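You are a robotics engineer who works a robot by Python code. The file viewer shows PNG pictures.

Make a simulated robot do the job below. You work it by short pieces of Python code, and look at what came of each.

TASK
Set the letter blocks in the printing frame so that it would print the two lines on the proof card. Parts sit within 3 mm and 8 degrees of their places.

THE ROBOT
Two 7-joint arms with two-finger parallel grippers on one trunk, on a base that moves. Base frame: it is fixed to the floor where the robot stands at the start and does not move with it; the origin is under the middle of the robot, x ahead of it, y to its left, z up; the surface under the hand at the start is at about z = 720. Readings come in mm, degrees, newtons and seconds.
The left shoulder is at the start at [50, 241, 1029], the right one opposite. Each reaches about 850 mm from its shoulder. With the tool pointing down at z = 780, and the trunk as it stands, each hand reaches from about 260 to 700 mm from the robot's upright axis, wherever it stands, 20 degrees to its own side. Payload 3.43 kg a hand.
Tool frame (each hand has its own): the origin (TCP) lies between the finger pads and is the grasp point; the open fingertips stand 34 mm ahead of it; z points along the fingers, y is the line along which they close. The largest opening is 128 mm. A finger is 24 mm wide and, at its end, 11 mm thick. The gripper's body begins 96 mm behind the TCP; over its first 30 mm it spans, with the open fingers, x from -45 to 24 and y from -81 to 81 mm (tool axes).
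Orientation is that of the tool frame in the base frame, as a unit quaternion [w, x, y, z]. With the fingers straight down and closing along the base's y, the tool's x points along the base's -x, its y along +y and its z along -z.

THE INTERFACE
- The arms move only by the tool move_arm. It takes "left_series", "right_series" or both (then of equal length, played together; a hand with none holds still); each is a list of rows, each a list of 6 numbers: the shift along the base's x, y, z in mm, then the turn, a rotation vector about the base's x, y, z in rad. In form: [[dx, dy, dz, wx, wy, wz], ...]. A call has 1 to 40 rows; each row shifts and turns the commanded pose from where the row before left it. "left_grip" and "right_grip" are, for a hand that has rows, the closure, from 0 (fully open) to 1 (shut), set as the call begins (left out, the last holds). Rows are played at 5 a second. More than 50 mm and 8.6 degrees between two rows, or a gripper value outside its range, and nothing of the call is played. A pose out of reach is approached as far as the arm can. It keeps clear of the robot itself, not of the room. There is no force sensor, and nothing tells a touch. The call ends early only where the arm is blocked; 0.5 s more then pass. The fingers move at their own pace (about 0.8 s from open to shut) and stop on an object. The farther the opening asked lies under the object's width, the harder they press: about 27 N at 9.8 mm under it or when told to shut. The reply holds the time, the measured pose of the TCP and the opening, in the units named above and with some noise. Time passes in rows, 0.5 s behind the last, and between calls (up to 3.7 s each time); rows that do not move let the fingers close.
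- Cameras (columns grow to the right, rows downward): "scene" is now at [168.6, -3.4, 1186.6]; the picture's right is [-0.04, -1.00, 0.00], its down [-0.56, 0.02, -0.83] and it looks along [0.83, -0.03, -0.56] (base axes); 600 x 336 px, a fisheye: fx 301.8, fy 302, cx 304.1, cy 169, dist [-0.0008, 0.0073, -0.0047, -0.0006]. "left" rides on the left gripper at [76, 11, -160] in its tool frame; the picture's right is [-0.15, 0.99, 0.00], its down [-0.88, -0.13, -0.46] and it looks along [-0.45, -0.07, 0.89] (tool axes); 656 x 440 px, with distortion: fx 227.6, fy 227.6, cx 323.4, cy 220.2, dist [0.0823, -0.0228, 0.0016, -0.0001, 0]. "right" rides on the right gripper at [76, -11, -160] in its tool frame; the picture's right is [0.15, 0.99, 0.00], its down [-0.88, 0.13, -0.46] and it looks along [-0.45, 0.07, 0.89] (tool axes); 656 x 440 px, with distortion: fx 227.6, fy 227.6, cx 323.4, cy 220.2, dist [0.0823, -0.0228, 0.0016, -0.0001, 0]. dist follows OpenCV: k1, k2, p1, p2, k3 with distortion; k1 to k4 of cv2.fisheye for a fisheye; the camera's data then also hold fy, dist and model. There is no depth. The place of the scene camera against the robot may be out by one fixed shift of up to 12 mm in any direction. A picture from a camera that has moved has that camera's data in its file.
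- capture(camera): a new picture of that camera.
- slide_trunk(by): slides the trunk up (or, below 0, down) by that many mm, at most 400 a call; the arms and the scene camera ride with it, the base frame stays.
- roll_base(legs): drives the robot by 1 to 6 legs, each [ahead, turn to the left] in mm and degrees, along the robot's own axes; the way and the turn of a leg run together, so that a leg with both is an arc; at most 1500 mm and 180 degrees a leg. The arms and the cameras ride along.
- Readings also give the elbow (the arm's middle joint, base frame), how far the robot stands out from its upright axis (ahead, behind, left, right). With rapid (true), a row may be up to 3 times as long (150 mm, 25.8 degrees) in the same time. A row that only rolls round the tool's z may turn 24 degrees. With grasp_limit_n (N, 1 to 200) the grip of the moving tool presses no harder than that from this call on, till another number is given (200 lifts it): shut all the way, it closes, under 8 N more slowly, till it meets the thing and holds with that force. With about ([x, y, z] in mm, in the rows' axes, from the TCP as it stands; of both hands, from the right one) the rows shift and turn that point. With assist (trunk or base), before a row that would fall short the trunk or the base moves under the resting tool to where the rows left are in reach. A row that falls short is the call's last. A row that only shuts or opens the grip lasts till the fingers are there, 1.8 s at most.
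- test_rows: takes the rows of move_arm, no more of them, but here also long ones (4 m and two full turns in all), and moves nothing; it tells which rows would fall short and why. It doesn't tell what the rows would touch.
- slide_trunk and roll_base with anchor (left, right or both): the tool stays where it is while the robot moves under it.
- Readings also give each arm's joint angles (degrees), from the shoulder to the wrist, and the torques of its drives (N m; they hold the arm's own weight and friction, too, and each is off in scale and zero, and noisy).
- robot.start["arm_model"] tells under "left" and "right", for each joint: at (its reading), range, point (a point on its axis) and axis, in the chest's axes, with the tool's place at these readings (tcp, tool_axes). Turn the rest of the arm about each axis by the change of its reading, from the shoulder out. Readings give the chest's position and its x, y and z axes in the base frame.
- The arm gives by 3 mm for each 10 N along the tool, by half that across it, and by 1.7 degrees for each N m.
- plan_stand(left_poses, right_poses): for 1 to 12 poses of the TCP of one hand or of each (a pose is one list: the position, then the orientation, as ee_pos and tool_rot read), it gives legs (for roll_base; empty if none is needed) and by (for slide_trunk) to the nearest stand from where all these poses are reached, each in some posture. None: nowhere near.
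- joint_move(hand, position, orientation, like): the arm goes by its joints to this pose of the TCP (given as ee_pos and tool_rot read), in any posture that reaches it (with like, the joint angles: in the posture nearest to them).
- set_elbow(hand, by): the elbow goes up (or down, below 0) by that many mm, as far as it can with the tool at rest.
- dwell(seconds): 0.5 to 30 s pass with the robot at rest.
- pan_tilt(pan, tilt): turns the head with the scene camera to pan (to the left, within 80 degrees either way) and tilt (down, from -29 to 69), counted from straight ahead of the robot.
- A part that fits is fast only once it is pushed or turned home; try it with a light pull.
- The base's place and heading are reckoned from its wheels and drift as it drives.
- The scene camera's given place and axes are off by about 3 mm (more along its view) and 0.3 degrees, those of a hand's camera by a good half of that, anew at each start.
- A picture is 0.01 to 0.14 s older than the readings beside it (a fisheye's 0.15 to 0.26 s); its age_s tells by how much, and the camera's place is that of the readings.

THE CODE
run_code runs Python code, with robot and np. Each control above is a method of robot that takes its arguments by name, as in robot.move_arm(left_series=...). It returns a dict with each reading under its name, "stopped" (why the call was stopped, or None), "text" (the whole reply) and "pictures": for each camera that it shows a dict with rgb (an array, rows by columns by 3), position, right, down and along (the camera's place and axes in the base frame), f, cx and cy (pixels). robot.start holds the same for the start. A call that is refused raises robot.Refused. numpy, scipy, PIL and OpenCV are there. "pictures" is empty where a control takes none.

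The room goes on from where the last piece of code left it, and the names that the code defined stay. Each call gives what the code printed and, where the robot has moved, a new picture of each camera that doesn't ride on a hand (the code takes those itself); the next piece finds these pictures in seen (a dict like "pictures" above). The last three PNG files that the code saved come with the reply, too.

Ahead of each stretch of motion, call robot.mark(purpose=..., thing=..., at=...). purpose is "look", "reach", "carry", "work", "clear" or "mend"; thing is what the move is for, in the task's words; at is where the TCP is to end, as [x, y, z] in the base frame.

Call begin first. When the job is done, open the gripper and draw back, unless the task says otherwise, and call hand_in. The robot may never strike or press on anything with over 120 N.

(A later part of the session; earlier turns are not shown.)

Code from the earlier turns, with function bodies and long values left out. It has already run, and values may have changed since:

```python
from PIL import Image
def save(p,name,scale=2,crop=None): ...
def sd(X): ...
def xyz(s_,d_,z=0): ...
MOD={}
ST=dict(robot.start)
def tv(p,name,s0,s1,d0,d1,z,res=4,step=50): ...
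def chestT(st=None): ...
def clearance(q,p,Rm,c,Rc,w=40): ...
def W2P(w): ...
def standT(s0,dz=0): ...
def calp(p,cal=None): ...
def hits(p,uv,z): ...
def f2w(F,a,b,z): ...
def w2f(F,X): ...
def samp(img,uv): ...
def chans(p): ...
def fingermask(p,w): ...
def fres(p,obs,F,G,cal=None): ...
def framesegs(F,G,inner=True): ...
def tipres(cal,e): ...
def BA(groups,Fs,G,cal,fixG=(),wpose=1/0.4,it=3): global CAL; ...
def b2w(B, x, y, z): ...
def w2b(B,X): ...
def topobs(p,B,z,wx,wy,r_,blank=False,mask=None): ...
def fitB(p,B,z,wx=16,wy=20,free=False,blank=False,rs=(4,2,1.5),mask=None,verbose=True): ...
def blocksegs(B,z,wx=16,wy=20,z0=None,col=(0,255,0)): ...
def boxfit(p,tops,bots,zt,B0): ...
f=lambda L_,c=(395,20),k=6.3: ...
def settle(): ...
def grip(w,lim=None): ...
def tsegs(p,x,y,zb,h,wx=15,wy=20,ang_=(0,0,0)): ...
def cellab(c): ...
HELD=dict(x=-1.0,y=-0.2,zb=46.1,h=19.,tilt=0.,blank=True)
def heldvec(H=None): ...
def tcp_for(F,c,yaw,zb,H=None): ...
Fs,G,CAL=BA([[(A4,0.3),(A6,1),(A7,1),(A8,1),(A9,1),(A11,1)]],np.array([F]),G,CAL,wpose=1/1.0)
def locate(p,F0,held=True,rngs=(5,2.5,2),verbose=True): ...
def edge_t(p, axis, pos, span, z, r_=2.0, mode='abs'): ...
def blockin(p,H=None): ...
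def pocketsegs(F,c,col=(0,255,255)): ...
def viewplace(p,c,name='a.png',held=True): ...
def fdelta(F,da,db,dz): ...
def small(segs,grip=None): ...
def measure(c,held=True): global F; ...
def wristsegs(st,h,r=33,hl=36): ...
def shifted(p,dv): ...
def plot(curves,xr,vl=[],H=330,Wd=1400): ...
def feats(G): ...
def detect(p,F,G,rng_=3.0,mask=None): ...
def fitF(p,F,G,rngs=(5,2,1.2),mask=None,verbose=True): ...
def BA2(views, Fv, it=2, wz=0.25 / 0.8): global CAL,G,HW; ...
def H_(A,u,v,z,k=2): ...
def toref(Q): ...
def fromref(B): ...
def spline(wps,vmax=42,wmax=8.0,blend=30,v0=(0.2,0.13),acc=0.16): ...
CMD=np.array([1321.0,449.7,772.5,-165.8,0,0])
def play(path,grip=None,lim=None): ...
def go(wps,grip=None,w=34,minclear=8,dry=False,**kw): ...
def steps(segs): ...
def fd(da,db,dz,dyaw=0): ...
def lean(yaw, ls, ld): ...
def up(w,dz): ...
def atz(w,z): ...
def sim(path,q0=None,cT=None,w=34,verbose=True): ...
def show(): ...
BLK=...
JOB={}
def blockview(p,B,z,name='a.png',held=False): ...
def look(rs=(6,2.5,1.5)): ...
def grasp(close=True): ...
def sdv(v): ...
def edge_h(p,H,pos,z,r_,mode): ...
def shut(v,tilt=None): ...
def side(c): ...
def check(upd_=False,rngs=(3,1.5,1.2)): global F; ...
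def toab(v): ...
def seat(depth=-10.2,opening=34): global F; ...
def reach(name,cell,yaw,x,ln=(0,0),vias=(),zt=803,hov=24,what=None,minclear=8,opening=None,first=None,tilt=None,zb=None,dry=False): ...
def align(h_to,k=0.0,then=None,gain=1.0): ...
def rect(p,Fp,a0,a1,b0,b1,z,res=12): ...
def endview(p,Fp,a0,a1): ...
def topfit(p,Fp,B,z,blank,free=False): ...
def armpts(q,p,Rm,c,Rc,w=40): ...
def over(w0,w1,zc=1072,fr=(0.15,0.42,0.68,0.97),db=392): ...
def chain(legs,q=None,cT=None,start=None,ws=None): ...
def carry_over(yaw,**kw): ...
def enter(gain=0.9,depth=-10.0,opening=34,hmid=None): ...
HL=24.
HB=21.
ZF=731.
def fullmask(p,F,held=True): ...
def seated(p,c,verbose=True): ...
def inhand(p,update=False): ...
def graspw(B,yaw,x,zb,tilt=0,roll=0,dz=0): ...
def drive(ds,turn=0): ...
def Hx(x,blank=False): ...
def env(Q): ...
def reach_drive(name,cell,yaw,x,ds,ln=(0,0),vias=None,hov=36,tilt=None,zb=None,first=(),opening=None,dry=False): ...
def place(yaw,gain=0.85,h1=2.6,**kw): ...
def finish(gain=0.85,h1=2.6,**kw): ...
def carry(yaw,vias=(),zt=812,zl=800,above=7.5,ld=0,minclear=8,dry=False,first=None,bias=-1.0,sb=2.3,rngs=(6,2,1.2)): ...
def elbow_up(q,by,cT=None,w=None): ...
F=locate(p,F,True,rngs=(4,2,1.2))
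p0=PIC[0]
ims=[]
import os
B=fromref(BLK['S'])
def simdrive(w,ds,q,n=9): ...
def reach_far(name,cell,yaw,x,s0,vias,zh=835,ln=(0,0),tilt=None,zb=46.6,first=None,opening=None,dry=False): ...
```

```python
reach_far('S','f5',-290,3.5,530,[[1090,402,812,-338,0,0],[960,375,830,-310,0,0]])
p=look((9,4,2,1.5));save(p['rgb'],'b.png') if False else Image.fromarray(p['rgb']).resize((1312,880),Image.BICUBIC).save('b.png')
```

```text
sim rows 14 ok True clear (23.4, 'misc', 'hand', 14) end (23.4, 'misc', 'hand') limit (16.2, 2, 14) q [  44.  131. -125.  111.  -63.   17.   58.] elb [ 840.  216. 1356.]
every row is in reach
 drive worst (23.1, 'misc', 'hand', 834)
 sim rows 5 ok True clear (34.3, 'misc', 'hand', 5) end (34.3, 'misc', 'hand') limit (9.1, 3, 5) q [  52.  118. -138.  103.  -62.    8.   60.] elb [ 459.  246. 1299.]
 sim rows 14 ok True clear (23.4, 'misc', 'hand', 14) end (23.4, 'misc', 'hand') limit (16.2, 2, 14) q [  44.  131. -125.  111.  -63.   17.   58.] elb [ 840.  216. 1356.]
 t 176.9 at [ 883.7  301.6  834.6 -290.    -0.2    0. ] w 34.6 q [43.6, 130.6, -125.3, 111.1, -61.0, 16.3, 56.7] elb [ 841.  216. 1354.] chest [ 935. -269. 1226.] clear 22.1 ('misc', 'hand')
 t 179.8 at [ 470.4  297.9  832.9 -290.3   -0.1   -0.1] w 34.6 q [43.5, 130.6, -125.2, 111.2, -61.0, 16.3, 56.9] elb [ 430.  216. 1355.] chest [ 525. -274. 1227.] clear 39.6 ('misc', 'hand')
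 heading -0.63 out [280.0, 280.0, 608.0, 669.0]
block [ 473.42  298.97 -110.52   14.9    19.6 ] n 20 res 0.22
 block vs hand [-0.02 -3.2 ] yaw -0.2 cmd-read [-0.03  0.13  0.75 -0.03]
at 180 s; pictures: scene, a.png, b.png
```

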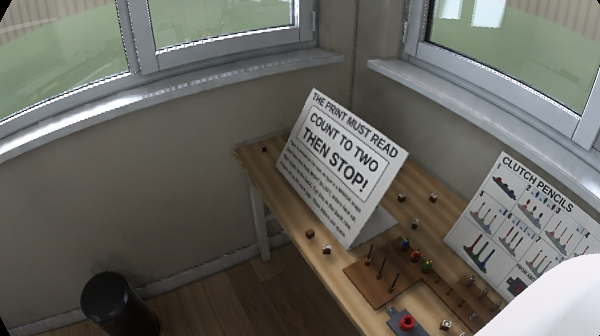

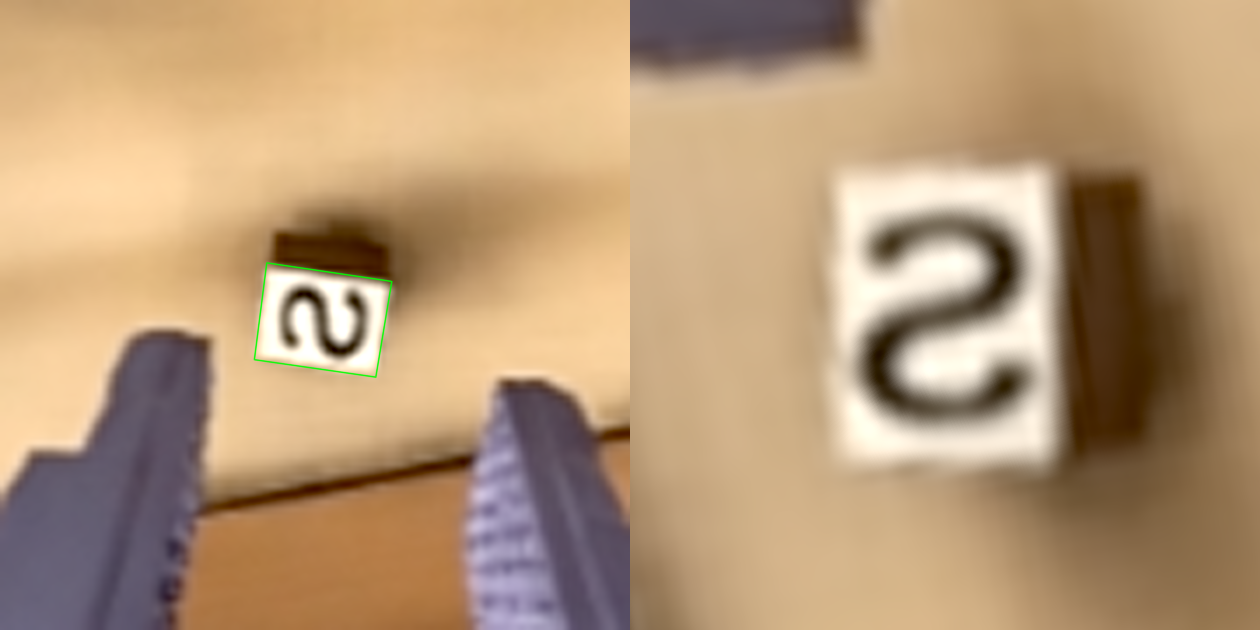

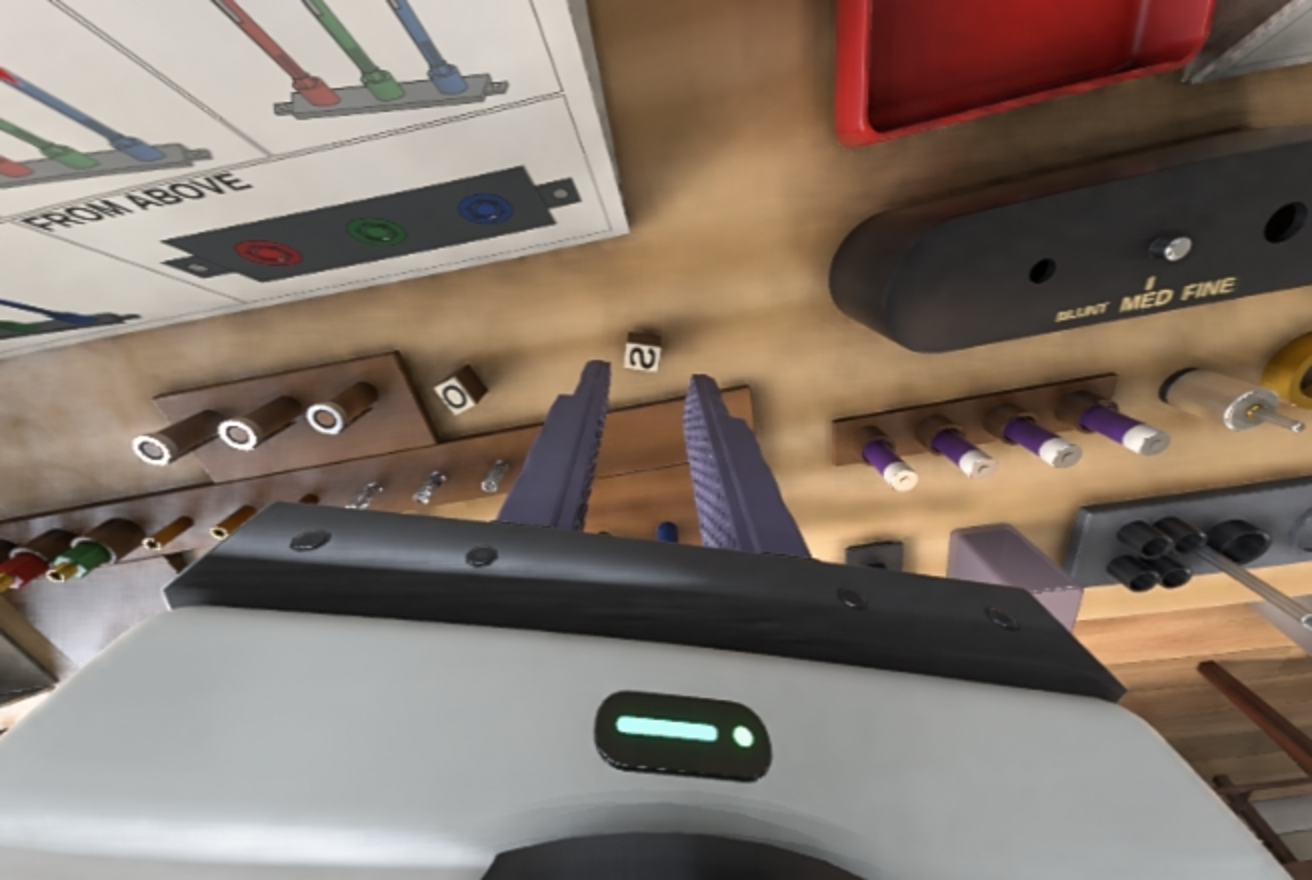

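```python
pS=JOB['p']
for nm in ['Oa']:
    x=fitB(pS,fromref(BLK[nm])+[-4,-2,0],745,15,20,rs=(6,3,2));print(x)
ok=grasp()
```

```text
block [ 584.35  298.44 -164.54   15.     19.47] n 20 res 0.22
[ 584.35  298.44 -164.54   15.     19.47]
 sim rows 6 ok True clear (33.7, 'misc', 'hand', 6) end (33.7, 'misc', 'hand') limit (9.8, 3, 6) q [  51.  118. -137.  104.  -60.    7.   60.] elb [ 458.  247. 1300.]
 t 182.0 at [ 474.   294.3  765.9 -290.4   -0.1   -0.1] w 34.6 q [49.9, 117.4, -137.2, 103.9, -58.7, 6.8, 58.4] elb [ 456.  250. 1300.] chest [ 525. -274. 1227.] clear 32.0 ('misc', 'hand')
block [ 475.46  297.27 -112.3    14.99   18.55] n 20 res 0.17
 foot in tool [ 3.52 -2.74 45.35]
grip t 183.4 w 19.7 None
 in hand: far top -1.50 (2) near top -0.70 (36) foot -1.80 (-3) -> -0.90
 held {'x': np.float64(2.6212522273213166), 'y': 0.0, 'zb': 45.349905484142475, 'h': 24.0, 'tilt': 0.19517659953057845, 'blank': False}
at 183 s; pictures: scene, a.png
```

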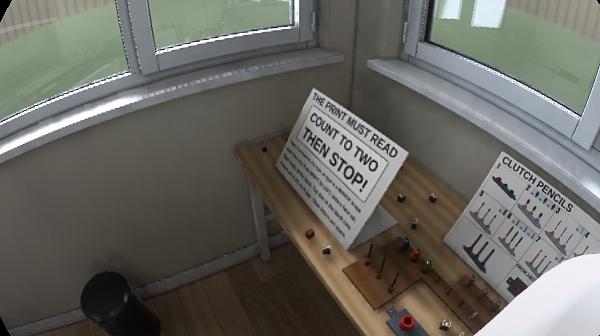

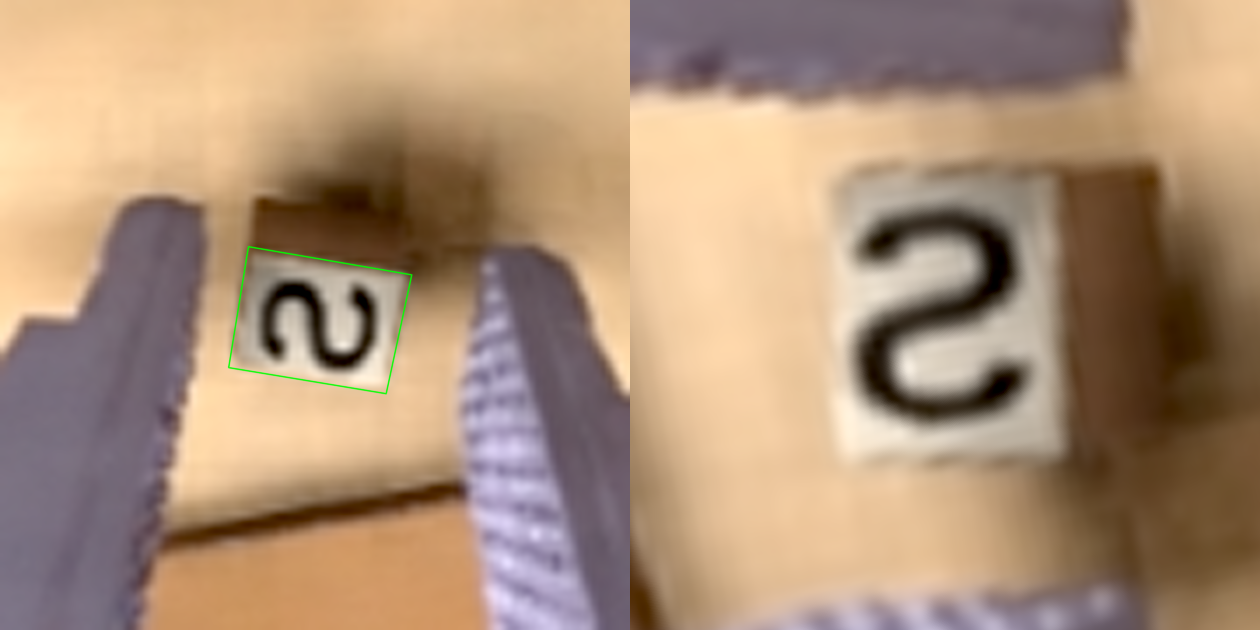

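```python
def tri2(pa,ua,pb,ub,shift):
    qa=calp(pa);qb=calp(pb);best=None
    for z in np.arange(730,870,0.5):
        A=sd(hits(qa,np.array([ua]),z)[0]);B_=sd(hits(qb,np.array([ub]),z)[0]);e=np.hypot(*(A[:2]+shift-B_[:2]))
        if best is None or e<best[0]: best=(round(e,1),z,A[:2].round())
    return best
for ua,ub in [((827,360),(152,448)),((763,352),(239,434)),((697,343),(324,417))]:
    print(tri2(p0,np.array(ua)/2-.25,pS,np.array(ub)/2-.25,np.array([-8,0.6])))
print(CMD,HELD)
print(sd(chestT()[0]),sdv(chestT()[1][:,0]))
```

```text
(np.float64(1.2), np.float64(764.5), array([748., 307.]))
(np.float64(0.3), np.float64(765.0), array([700., 306.]))
(np.float64(1.2), np.float64(766.0), array([651., 306.]))
[ 474.64  295.76  767.6  -290.52    0.     -0.  ] {'x': np.float64(2.6212522273213166), 'y': 0.0, 'zb': 45.349905484142475, 'h': 24.0, 'tilt': 0.19517659953057845, 'blank': False}
[ 524.83 -273.77 1226.9 ] [1.   0.01 0.  ]
at 183 s; pictures: none, as the robot has not moved
```

```python
for s0 in (935,900,880):
    print('s0',s0)
    ds=s0-sd(chestT()[0])[0]
    h=atz(CMD,835);q,w=chain([[h]],ws=[20]);simdrive(h,ds,q,25)
    h1=h.copy();h1[:2]+=sdv(chestT()[1][:,0])[:2]*ds
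    tg=tcp_for(F,'f5',-346,G[0]+7)
    q,w=chain([[[960,375,830,-310,0,0],[1090,402,815,-338,0,0],atz(tg,812),tg],[up(tg,-16)]],q=q,cT=standT(s0),start=h1,ws=[20,20])
    B=fromref(BLK['K3']);g=graspw(B,B[2]-360,3.5,46.6);hv=up(g,24)
    mid=hv.copy();mid[0]=1215
    q,w=chain([[atz(w,803)]+over(w,mid)[:-1]+[atz(mid,900),atz(hv,815),hv],[g]],q=q,cT=standT(s0),start=w)
```

```text
s0 935
 sim rows 5 ok True clear (33.7, 'misc', 'hand', 0) end (53.2, 'misc', 'hand') limit (10.0, 3, 0) q [  42.  130. -125.  112.  -60.   15.   57.] elb [ 437.  215. 1358.]
 drive worst (12.0, 'misc', 'block', 628)
 sim rows 16 ok True clear (22.2, 'misc', 'block', 0) end (64.2, 'card', 'fore') limit (17.1, 2, 0) q [ 43.  64. -54.  41. -96.  71. 137.] elb [1090.  246. 1127.]
 sim rows 2 ok True clear (52.1, 'card', 'fore', 2) end (52.1, 'card', 'fore') limit (34.9, 4, 2) q [ 43.  62. -54.  37. -96.  70. 135.] elb [1098.  240. 1118.]
 sim rows 24 ok False clear (38.4, 'card', 'hand', 24) end (38.4, 'card', 'hand') limit (0.0, 7, 13) q [-66. 118.   0. 138.  33. -40.  88.] elb [1119.  248. 1267.]
 sim rows 3 ok False clear (27.0, 'card', 'hand', 3) end (27.0, 'card', 'hand') limit (0.0, 1, 0) q [-66. 106.   2. 135.  40. -41.  71.] elb [1067.  271. 1244.]
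s0 900
 sim rows 5 ok True clear (33.7, 'misc', 'hand', 0) end (53.2, 'misc', 'hand') limit (10.0, 3, 0) q [  42.  130. -125.  112.  -60.   15.   57.] elb [ 437.  215. 1358.]
 drive worst (12.0, 'misc', 'block', 615)
 sim rows 17 ok True clear (21.6, 'misc', 'block', 0) end (53.2, 'card', 'fore') limit (17.1, 2, 0) q [  54.   53.  -55.   21. -103.   73.  128.] elb [1113.  212. 1120.]
 sim rows 2 ok False clear (39.6, 'card', 'fore', 2) end (39.6, 'card', 'fore') limit (5.5, 4, 2) q [  58.   47.  -55.    8. -103.   70.  121.] elb [1140.  190. 1118.]
 sim rows 24 ok False clear (28.1, 'card', 'upper', 15) end (38.4, 'card', 'hand') limit (0.0, 6, 11) q [ -26.   11.   14.  134. -163.  109.  171.] elb [832.  35. 946.]
 sim rows 3 ok True clear (27.0, 'card', 'hand', 3) end (27.0, 'card', 'hand') limit (0.0, 5, 2) q [ -27.   11.   13.  130. -164.  104.  171.] elb [826.  34. 948.]
s0 880
 sim rows 5 ok True clear (33.7, 'misc', 'hand', 0) end (53.2, 'misc', 'hand') limit (10.0, 3, 0) q [  42.  130. -125.  112.  -60.   15.   57.] elb [ 437.  215. 1358.]
 drive worst (12.0, 'misc', 'block', 623)
 sim rows 17 ok False clear (21.2, 'misc', 'block', 0) end (50.3, 'card', 'fore') limit (7.6, 4, 15) q [  57.   49.  -46.   15. -113.   73.  126.] elb [1112.  198. 1121.]
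 sim rows 2 ok False clear (35.6, 'card', 'fore', 2) end (35.6, 'card', 'fore') limit (13.2, 4, 0) q [  52.   47.  -27.   17. -129.   74.  126.] elb [1108.  194. 1106.]
 sim rows 24 ok False clear (25.6, 'card', 'upper', 15) end (38.4, 'card', 'hand') limit (0.0, 6, 8) q [ -21.   12.   13.  131. -164.  111.  171.] elb [834.  37. 938.]
 sim rows 3 ok True clear (27.0, 'card', 'hand', 3) end (27.0, 'card', 'hand') limit (0.0, 5, 1) q [ -23.   12.   12.  127. -164.  106.  172.] elb [827.  39. 941.]
at 183 s; pictures: none, as the robot has not moved
```

```python
for s0 in (935,950):
    print('s0',s0)
    ds=s0-sd(chestT()[0])[0]
    h=atz(CMD,835);q,w=chain([[h]],ws=[20])
    h1=h.copy();h1[:2]+=sdv(chestT()[1][:,0])[:2]*ds
    tg=tcp_for(F,'f5',-346,G[0]+7)
    q0_,w0_=chain([[[960,375,830,-310,0,0],[1090,402,815,-338,0,0],atz(tg,812),tg],[up(tg,-16)]],q=q,cT=standT(s0),start=h1,ws=[20,20])
    B=fromref(BLK['K3']);g=graspw(B,B[2]-180,-3.5,46.6);hv=up(g,24)
    for sm in (1200,1250,1300):
      for eu in (0,40):
        mid=hv.copy();mid[0]=sm
        q=elbow_up(q0_,eu,standT(s0)) if eu else q0_
        print(sm,eu);q,w=chain([[atz(w0_,803)]+over(w0_,mid)[:-1]+[atz(mid,900),atz(hv,810),hv],[g]],q=q,cT=standT(s0),start=w0_)
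```

```text
s0 935
 sim rows 5 ok True clear (33.7, 'misc', 'hand', 0) end (53.2, 'misc', 'hand') limit (10.0, 3, 0) q [  42.  130. -125.  112.  -60.   15.   57.] elb [ 437.  215. 1358.]
 sim rows 16 ok True clear (22.2, 'misc', 'block', 0) end (64.2, 'card', 'fore') limit (17.1, 2, 0) q [ 43.  64. -54.  41. -96.  71. 137.] elb [1090.  246. 1127.]
 sim rows 2 ok True clear (52.1, 'card', 'fore', 2) end (52.1, 'card', 'fore') limit (34.9, 4, 2) q [ 43.  62. -54.  37. -96.  70. 135.] elb [1098.  240. 1118.]
1200 0
 sim rows 29 ok True clear (38.4, 'card', 'hand', 29) end (38.4, 'card', 'hand') limit (2.5, 4, 25) q [  25.   86.  -79.  138. -138.   60.   59.] elb [1000.  280. 1190.]
 sim rows 3 ok True clear (27.0, 'card', 'hand', 3) end (27.0, 'card', 'hand') limit (6.1, 4, 0) q [  23.   83.  -81.  134. -141.   59.   60.] elb [1005.  277. 1173.]
1200 40
 sim rows 29 ok True clear (38.4, 'card', 'hand', 29) end (38.4, 'card', 'hand') limit (2.4, 4, 25) q [  72.   85. -128.  138. -139.   58.   62.] elb [1017.  280. 1201.]
 sim rows 3 ok True clear (27.0, 'card', 'hand', 3) end (27.0, 'card', 'hand') limit (6.1, 4, 0) q [  69.   81. -129.  134. -142.   54.   66.] elb [1035.  276. 1191.]
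1250 0
 sim rows 30 ok True clear (38.4, 'card', 'hand', 30) end (38.4, 'card', 'hand') limit (3.7, 4, 27) q [  23.   86.  -77.  138. -138.   60.   59.] elb [ 999.  280. 1189.]
 sim rows 3 ok True clear (27.0, 'card', 'hand', 3) end (27.0, 'card', 'hand') limit (6.1, 4, 0) q [  21.   83.  -79.  134. -141.   59.   59.] elb [1004.  277. 1173.]
1250 40
 sim rows 30 ok True clear (38.4, 'card', 'hand', 30) end (38.4, 'card', 'hand') limit (3.7, 4, 27) q [  70.   85. -126.  138. -139.   58.   62.] elb [1016.  280. 1201.]
 sim rows 3 ok True clear (27.0, 'card', 'hand', 3) end (27.0, 'card', 'hand') limit (6.1, 4, 0) q [  68.   81. -128.  134. -142.   54.   66.] elb [1034.  277. 1191.]
1300 0
 sim rows 31 ok True clear (38.4, 'card', 'hand', 31) end (38.4, 'card', 'hand') limit (3.9, 4, 29) q [  22.   86.  -77.  138. -138.   60.   59.] elb [ 999.  280. 1189.]
 sim rows 3 ok True clear (27.0, 'card', 'hand', 3) end (27.0, 'card', 'hand') limit (6.1, 4, 0) q [  21.   83.  -78.  134. -141.   59.   59.] elb [1004.  277. 1172.]
1300 40
 sim rows 31 ok True clear (38.4, 'card', 'hand', 31) end (38.4, 'card', 'hand') limit (3.9, 4, 29) q [  69.   85. -126.  138. -139.   58.   62.] elb [1016.  280. 1201.]
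 sim rows 3 ok True clear (27.0, 'card', 'hand', 3) end (27.0, 'card', 'hand') limit (6.1, 4, 0) q [  67.   81. -127.  134. -142.   55.   66.] elb [1033.  277. 1190.]
s0 950
 sim rows 5 ok True clear (33.7, 'misc', 'hand', 0) end (53.2, 'misc', 'hand') limit (10.0, 3, 0) q [  42.  130. -125.  112.  -60.   15.   57.] elb [ 437.  215. 1358.]
 sim rows 16 ok True clear (22.4, 'misc', 'block', 0) end (69.3, 'card', 'fore') limit (17.1, 2, 0) q [ 40.  68. -55.  46. -94.  69. 139.] elb [1088.  255. 1134.]
 sim rows 2 ok True clear (57.7, 'card', 'fore', 2) end (57.7, 'card', 'fore') limit (33.4, 7, 0) q [ 40.  66. -55.  43. -94.  68. 137.] elb [1094.  250. 1125.]
1200 0
 sim rows 29 ok True clear (38.4, 'card', 'hand', 29) end (38.4, 'card', 'hand') limit (0.3, 4, 25) q [  23.   87.  -81.  139. -142.   59.   61.] elb [1010.  281. 1196.]
 sim rows 3 ok True clear (27.0, 'card', 'hand', 3) end (27.0, 'card', 'hand') limit (4.5, 4, 0) q [  21.   84.  -82.  135. -145.   58.   62.] elb [1016.  279. 1178.]
1200 40
 sim rows 29 ok True clear (38.4, 'card', 'hand', 29) end (38.4, 'card', 'hand') limit (0.3, 4, 25) q [  67.   87. -126.  139. -142.   57.   63.] elb [1021.  281. 1202.]
 sim rows 3 ok True clear (27.0, 'card', 'hand', 3) end (27.0, 'card', 'hand') limit (4.5, 4, 0) q [  65.   82. -127.  135. -146.   54.   67.] elb [1040.  278. 1191.]
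1250 0
 sim rows 30 ok True clear (38.4, 'card', 'hand', 30) end (38.4, 'card', 'hand') limit (1.8, 4, 27) q [  20.   87.  -78.  139. -142.   59.   61.] elb [1010.  281. 1195.]
 sim rows 3 ok True clear (27.0, 'card', 'hand', 3) end (27.0, 'card', 'hand') limit (4.5, 4, 0) q [  18.   84.  -79.  135. -145.   58.   62.] elb [1014.  279. 1178.]
1250 40
 sim rows 30 ok True clear (38.4, 'card', 'hand', 30) end (38.4, 'card', 'hand') limit (1.8, 4, 27) q [  65.   87. -124.  139. -142.   57.   63.] elb [1021.  281. 1202.]
 sim rows 3 ok True clear (27.0, 'card', 'hand', 3) end (27.0, 'card', 'hand') limit (4.5, 4, 0) q [  63.   83. -126.  135. -145.   55.   67.] elb [1039.  278. 1191.]
1300 0
 sim rows 31 ok True clear (38.4, 'card', 'hand', 31) end (38.4, 'card', 'hand') limit (2.2, 4, 29) q [  19.   87.  -77.  139. -142.   59.   61.] elb [1009.  281. 1195.]
 sim rows 3 ok True clear (27.0, 'card', 'hand', 3) end (27.0, 'card', 'hand') limit (4.5, 4, 0) q [  17.   84.  -78.  135. -144.   58.   61.] elb [1014.  279. 1177.]
1300 40
 sim rows 31 ok True clear (38.4, 'card', 'hand', 31) end (38.4, 'card', 'hand') limit (2.2, 4, 29) q [  64.   87. -123.  139. -142.   58.   63.] elb [1020.  281. 1202.]
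 sim rows 3 ok True clear (27.0, 'card', 'hand', 3) end (27.0, 'card', 'hand') limit (4.5, 4, 0) q [  62.   83. -125.  135. -145.   55.   67.] elb [1038.  278. 1190.]
at 183 s; pictures: none, as the robot has not moved
```

```python
def lift_drive(s0,zh=835,wps=None,mn=10):
    ds=s0-sd(chestT()[0])[0];wps=wps or [atz(CMD,zh)]
    tg=tcp_for(F,JOB['cell'],CMD[3],ZF)
    q=go(wps,w=20,dry=True);assert simdrive(np.r_[wps[-1],np.zeros(6-len(wps[-1]))],ds,q,25)>mn
    robot.mark(purpose="carry",thing=JOB['what']+" into its pocket in the printing frame",at=xyz(*tg[:3]).tolist())
    go(wps,w=20);return drive(ds)
p=lift_drive(932)
print(inhand(p))
Image.fromarray(p['rgb']).resize((1312,880),Image.BICUBIC).save('b.png')
carry(-346,first=[],vias=[[960,375,830,-310,0,0],[1090,402,815,-338,0,0]],dry=True)
```

```text
sim rows 5 ok True clear (33.7, 'misc', 'hand', 0) end (53.2, 'misc', 'hand') limit (10.0, 3, 0) q [  42.  130. -125.  112.  -60.   15.   57.] elb [ 437.  215. 1358.]
every row is in reach
 drive worst (12.0, 'misc', 'block', 627)
 sim rows 5 ok True clear (33.7, 'misc', 'hand', 0) end (53.2, 'misc', 'hand') limit (10.0, 3, 0) q [  42.  130. -125.  112.  -60.   15.   57.] elb [ 437.  215. 1358.]
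 t 184.9 at [ 474.4  295.7  836.  -290.4   -0.1   -0.1] w 19.7 q [42.8, 130.3, -124.7, 111.7, -61.7, 15.8, 58.2] elb [ 432.  214. 1356.] chest [ 525. -274. 1227.] clear 43.6 ('misc', 'hand')
 t 187.8 at [ 898.7  301.   834.6 -290.1   -0.1    0.1] w 19.7 q [42.8, 130.3, -124.7, 111.7, -61.7, 15.8, 58.2] elb [ 856.  220. 1359.] chest [ 947. -268. 1226.] clear 21.8 ('misc', 'hand')
 heading -0.43 out [280.0, 280.0, 608.0, 668.0]
 in hand: far top -0.10 (23) near top 0.30 (61) foot 1.50 (0) -> 0.10
0.10000000000000253
 sim rows 16 ok True clear (23.8, 'misc', 'block', 0) end (68.2, 'card', 'hand') limit (16.6, 2, 0) q [ 42.  68. -57.  46. -93.  69. 139.] elb [1089.  255. 1135.]
every row is in reach
at 188 s; pictures: scene, b.png
```

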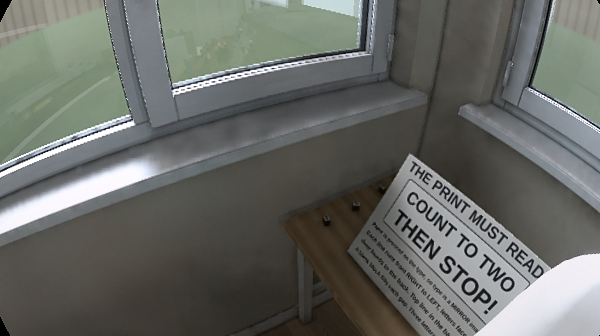

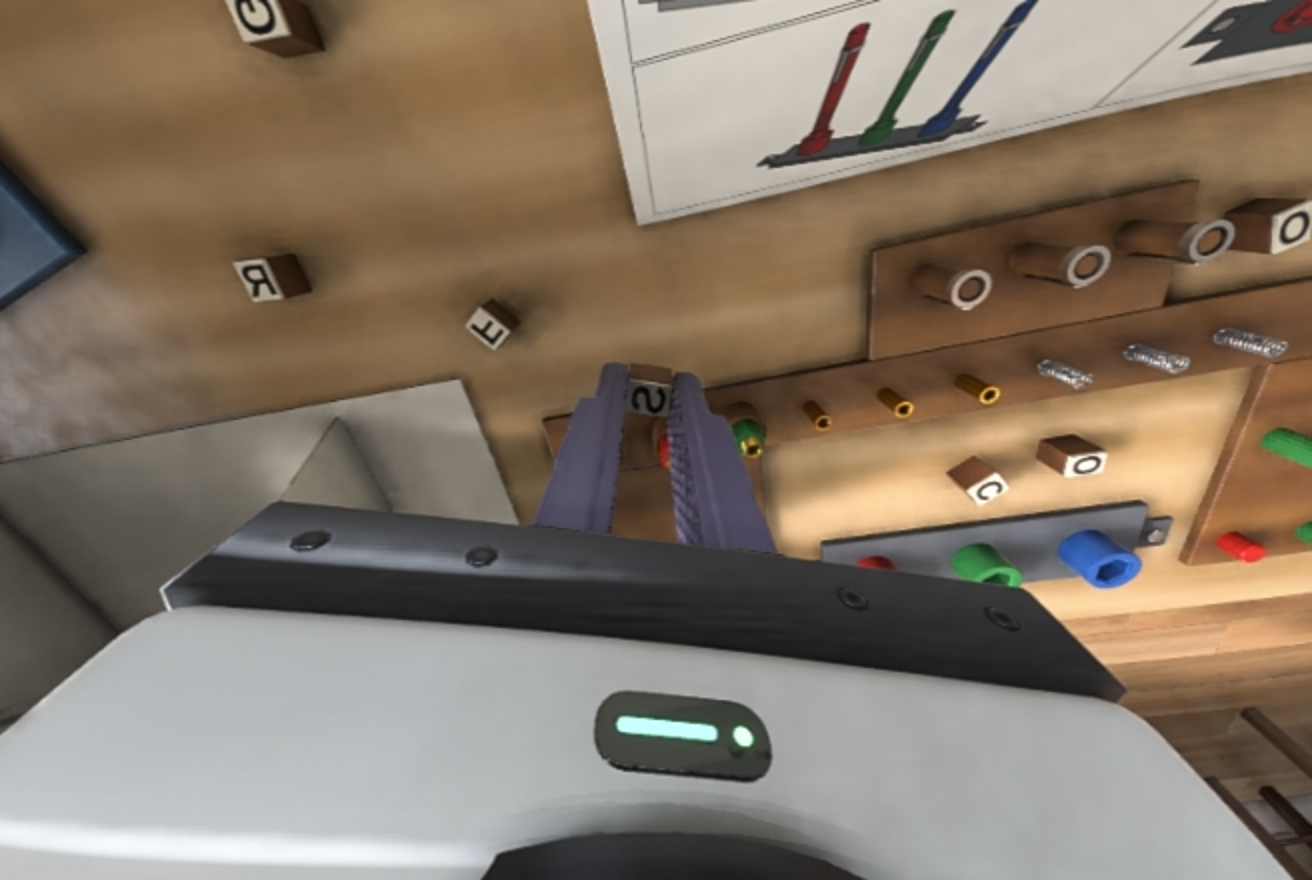

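```python
pD=p
for nm in ['R','G']:
    B=fromref(BLK[nm]);x=fitB(pD,B,745,15,20,rs=(7,4,2));print(nm,B,x[:3]-B)
x=fitB(pD,(986,333,-45),745,15,20,rs=(7,4,2));blockview(pD,x,745)
for nm in ['C','Ob','Oa']:
    B=fromref(BLK[nm]);x=fitB(pD,B,745,15,20,rs=(7,4,2));print(nm,B,x[:3]-B)
tv(pD,'b.png',900,1260,280,520,745,res=4)
```

```text
block [1082.67  378.32  174.9    15.62   19.37] n 20 res 0.26
R [1083.12  377.16  175.36] [-0.45  1.17 -0.46]
block [1023.4   469.15  -93.01   15.     19.94] n 12 res 0.08
G [1023.39  469.33  -92.34] [ 0.   -0.18 -0.67]
block [984.61 334.12 -51.08  14.9   20.08] n 16 res 0.23
block [706.55 172.44 -56.51  15.03  19.76] n 16 res 0.17
C [706.82 172.52 -57.44] [-0.27 -0.08  0.93]
block [653.61 179.1   89.52  15.08  20.79] n 20 res 0.23
Ob [654.27 180.85  89.86] [-0.66 -1.74 -0.34]
block [ 588.93  298.05 -163.88   15.     19.92] n 15 res 0.12
Oa [ 589.62  300.26 -163.64] [-0.69 -2.21 -0.24]
at 188 s; pictures: a.png, b.png
```

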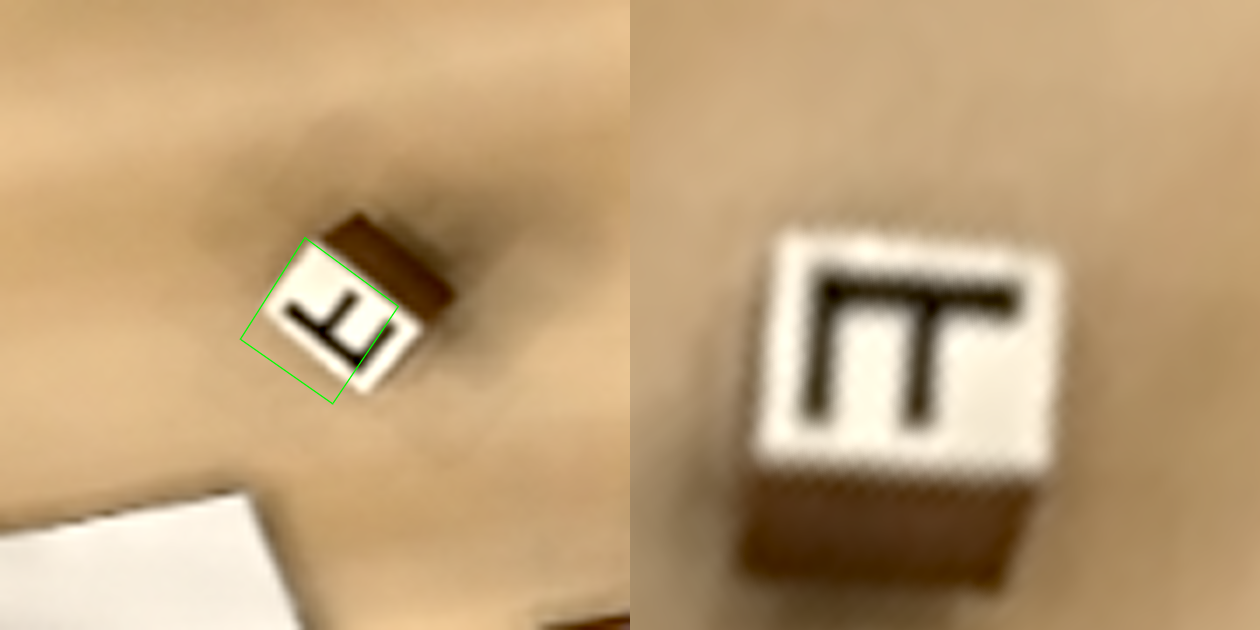

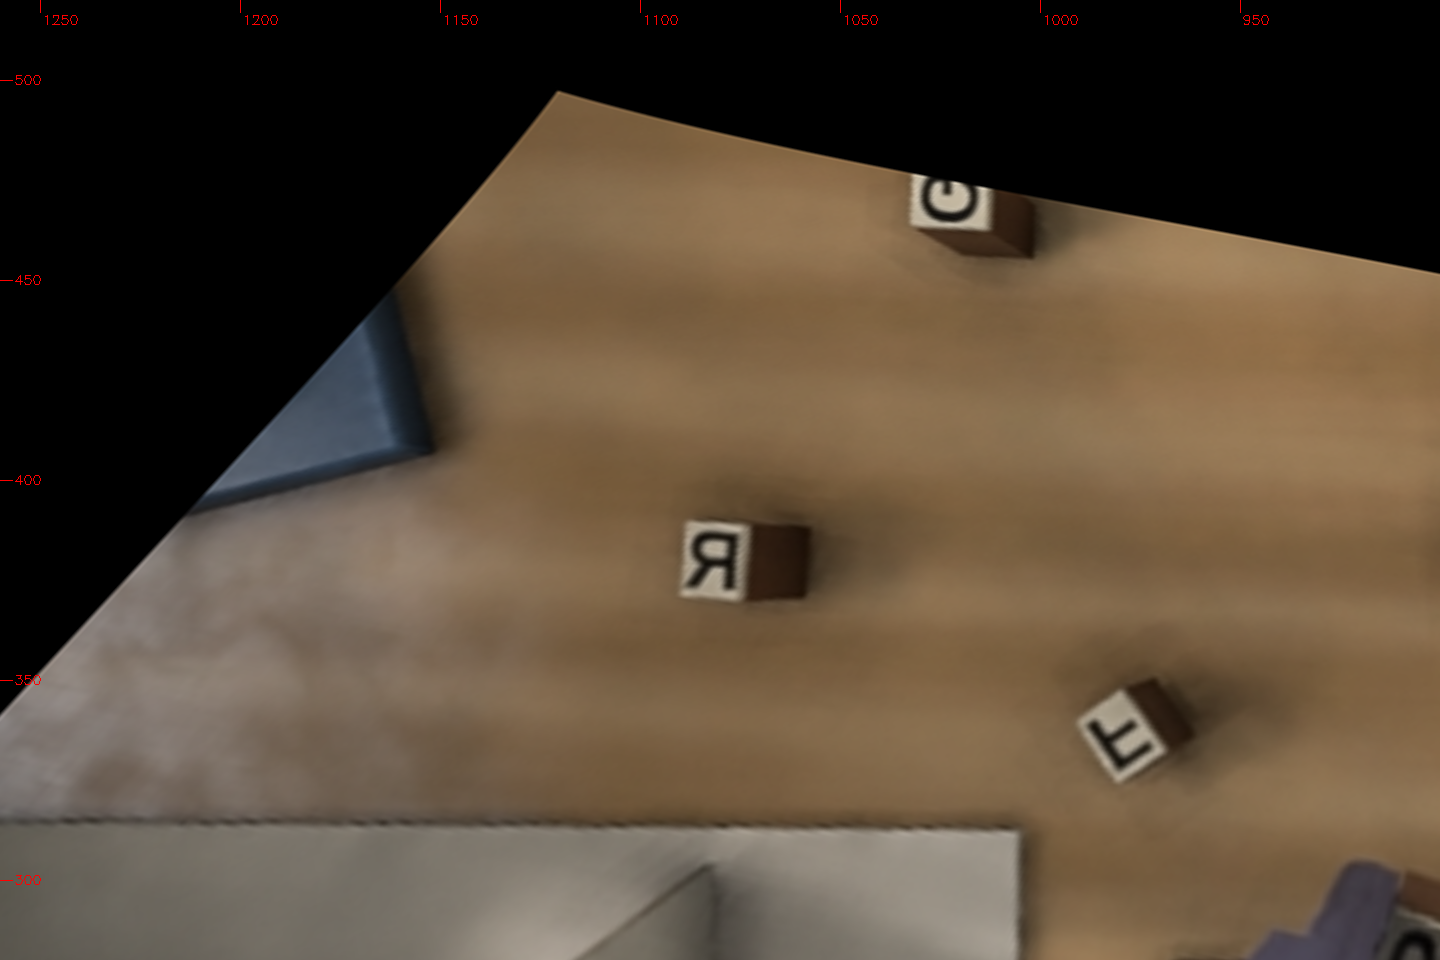

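```python
p=carry(-346,first=[],vias=[[970,375,830,-310,0,0],[1090,402,815,-338,0,0]])
```

```text
sim rows 16 ok True clear (23.8, 'misc', 'block', 0) end (68.2, 'card', 'hand') limit (16.6, 2, 0) q [ 42.  68. -57.  46. -93.  69. 139.] elb [1089.  255. 1135.]
 t 191.6 at [1330.6  401.5  796.1 -345.2   -0.2    0.2] w 19.7 q [40.8, 68.2, -55.3, 46.7, -93.9, 69.7, 138.7] elb [1086.  255. 1132.] chest [ 947. -268. 1227.] clear 67.4 ('card', 'hand')
frame [1320.56  425.96   14.06] dz,tilts [-0.41 -0.22 -0.02] (3dof [1320.62  425.92   14.03] ) n [11 30] res 0.08
 in hand: far top -0.10 (33) near top 0.30 (42) foot -0.10 (17) -> -0.07
 ERR a,b,h,yaw [ 4.08 -0.8  10.05  0.65] cmd-read [-0.86 -1.72 -2.95 -0.42] tq [6.57, 8.7, 5.01, 0.1, -0.01, 0.05, -0.05]
at 192 s; pictures: scene, a.png
```

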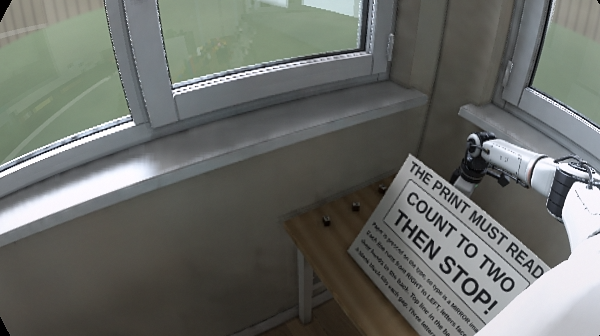

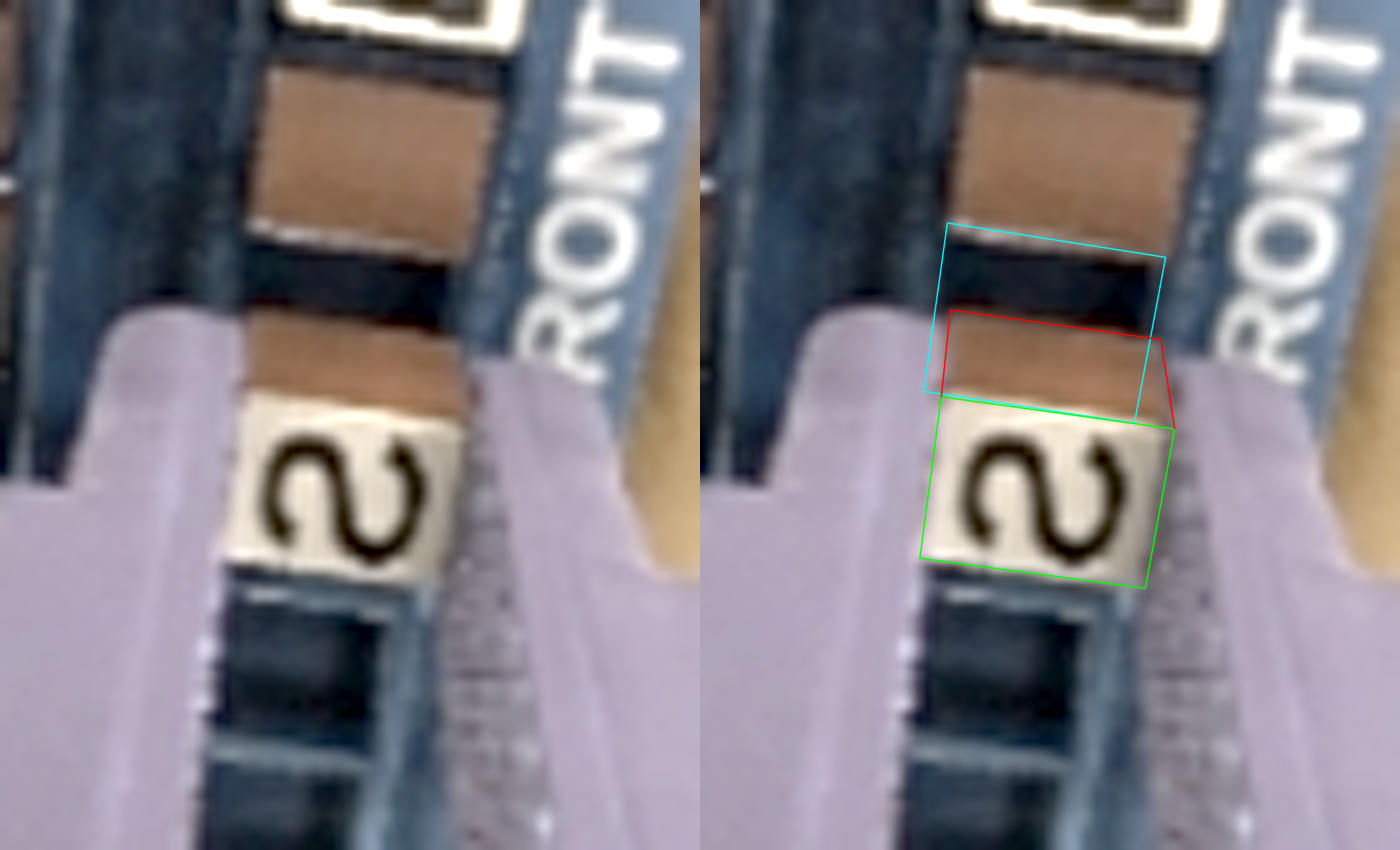

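```python
p=finish()
```

```text
in hand: far top -0.10 (35) near top 0.40 (32) foot 0.00 (7) -> 0.15
 ERR a,b,h,yaw [ 2.35  0.76  0.49 -0.18] cmd-read [-2.71 -1.19  0.07 -0.36] tq [6.96, 8.05, 4.77, -0.14, -0.13, 0.05, -0.05]
 in hand: far top -0.10 (33) near top 0.30 (29) foot 0.60 (9) -> 0.10
 ERR a,b,h,yaw [ 0.61 -0.76 -4.13 -0.17] cmd-read [-2.24 -1.21 -0.47 -0.23] tq [6.13, 7.92, 4.39, 0.64, 0.05, 0.09, 0.01]
 in hand: far top -0.10 (33) near top 0.30 (29) foot 0.60 (9) -> 0.10
 in hand: far top -0.10 (32) near top -0.40 (25) foot -1.80 (5) -> -0.25
 ERR a,b,h,yaw [-0.22 -0.76 -8.47 -0.21] cmd-read [-2.5  -0.47 -2.56 -0.3 ] tq [6.4, 8.0, 4.41, 0.38, -0.08, 0.04, 0.0]
grip t 195.7 w 33.3 None
 seated f5 [-0.19 -0.58] turn 0.5
at 196 s; pictures: scene, a.png
```

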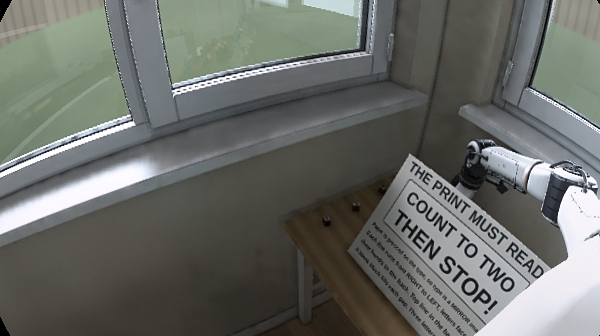

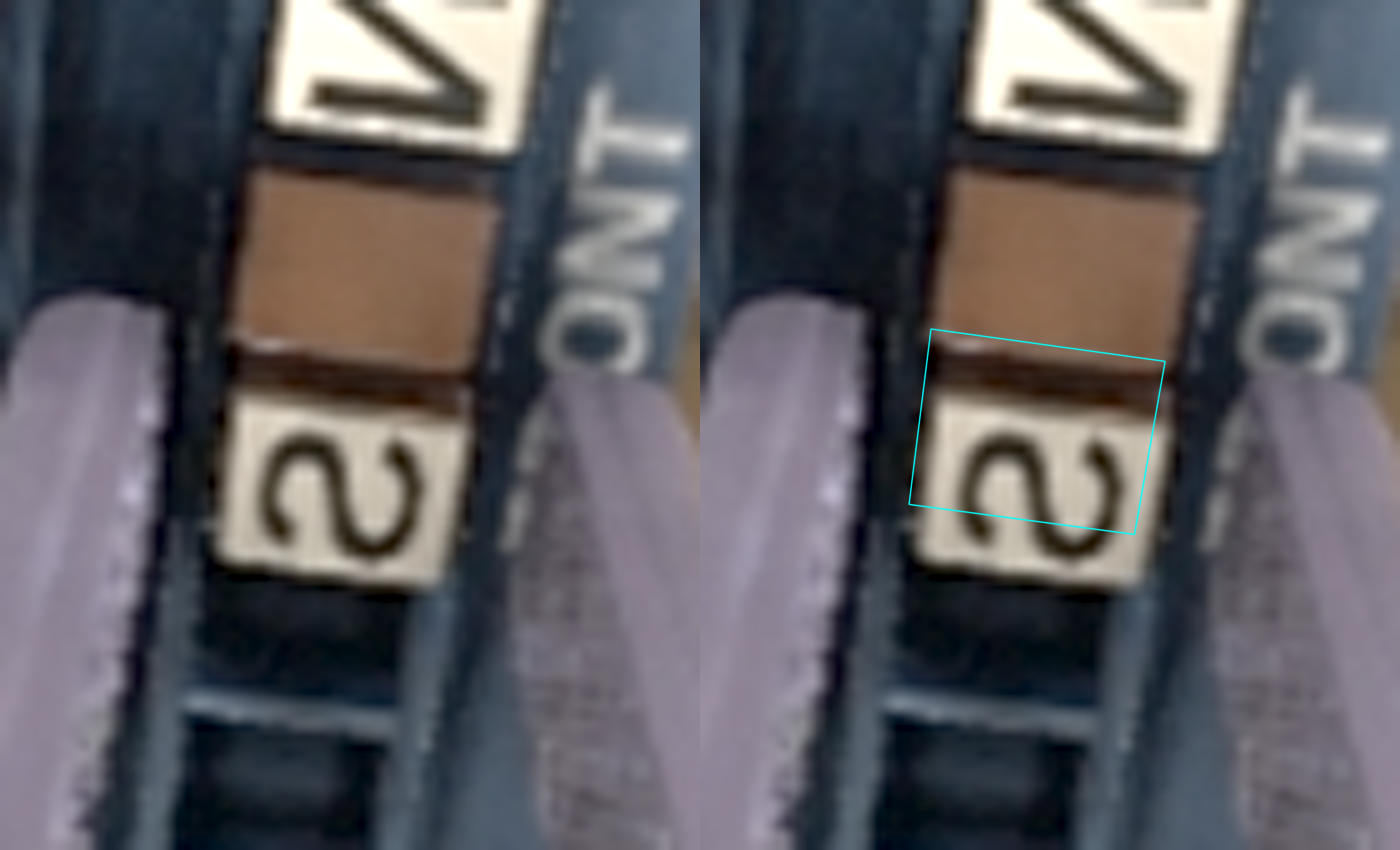

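```python
def finish(gain=0.85,h1=2.6,depth=None,**kw):
    p=JOB['p'];crz=(CMD-p['cur'])[2];p=align(h1-min(0,crz)*0.8,gain=gain)
    if abs(p['err'][:2]).max()>1.45 and p['err'][2]>1.2: p=align(min(1.6,p['err'][2]),gain=0.8)
    if abs(p['err'][:2]).max()>2.5: print('OFF');return None
    depth=depth or -min(9.3,HELD['zb']-34-1.9)
    return enter(gain=0.8,depth=depth,**kw)
B=fromref(BLK['K3']);g=graspw(B,B[2]-180,-3.5,46.6);hv=up(g,24)
mid=hv.copy();mid[0]=1260
vs=over(CMD,mid)[:-1]+[atz(mid,870),atz(hv+[45,0,0,0,0,0],803)]
reach('K3','b8',-175,-3.5,vias=vs,zt=790,zb=46.6,dry=True,first=[atz(CMD,803)])
print(np.array(vs).round())
```

```text
sim rows 30 ok True clear (38.4, 'card', 'hand', 30) end (38.4, 'card', 'hand') limit (4.8, 4, 30) q [  19.   87.  -76.  139. -141.   59.   61.] elb [1009.  282. 1195.]
every row is in reach
[[1315.  392.  880. -321.   -0.    0.]
 [1298.  370. 1084. -274.   -0.    0.]
 [1281.  185. 1084. -230.   -0.    0.]
 [1260.   58.  870. -175.    0.    0.]
 [1166.   58.  803. -175.    0.    0.]]
at 196 s; pictures: scene
```

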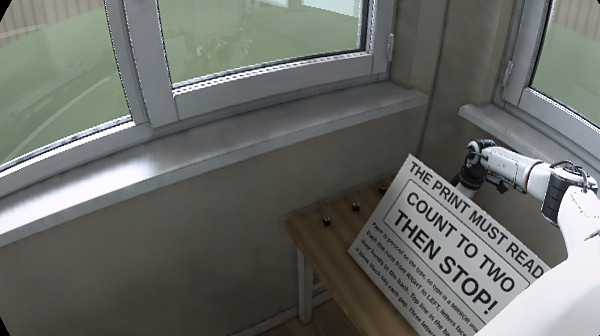

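```python
p=reach('K3','b8',-175,-3.5,vias=vs,zt=790,zb=46.6,first=[atz(CMD,803)])
Image.fromarray(p['rgb']).resize((1312,880),Image.BICUBIC).save('b.png')
```

```text
sim rows 30 ok True clear (38.4, 'card', 'hand', 30) end (38.4, 'card', 'hand') limit (4.8, 4, 30) q [  19.   87.  -76.  139. -141.   59.   61.] elb [1009.  282. 1195.]
 t 202.1 at [1122.3   59.3  794.6 -174.3   -0.1   -0.1] w 33.3 q [21.1, 87.4, -77.4, 139.6, -139.8, 59.7, 60.2] elb [1009.  283. 1197.] chest [ 946. -267. 1225.] clear 36.3 ('card', 'hand')
block [1119.78   58.84    6.25   19.73   19.97] n 20 res 0.12
 block vs hand [-0.8  -2.09] yaw 0.6 cmd-read [ 0.04 -2.39 -2.71 -0.22]
at 202 s; pictures: scene, a.png, b.png
```

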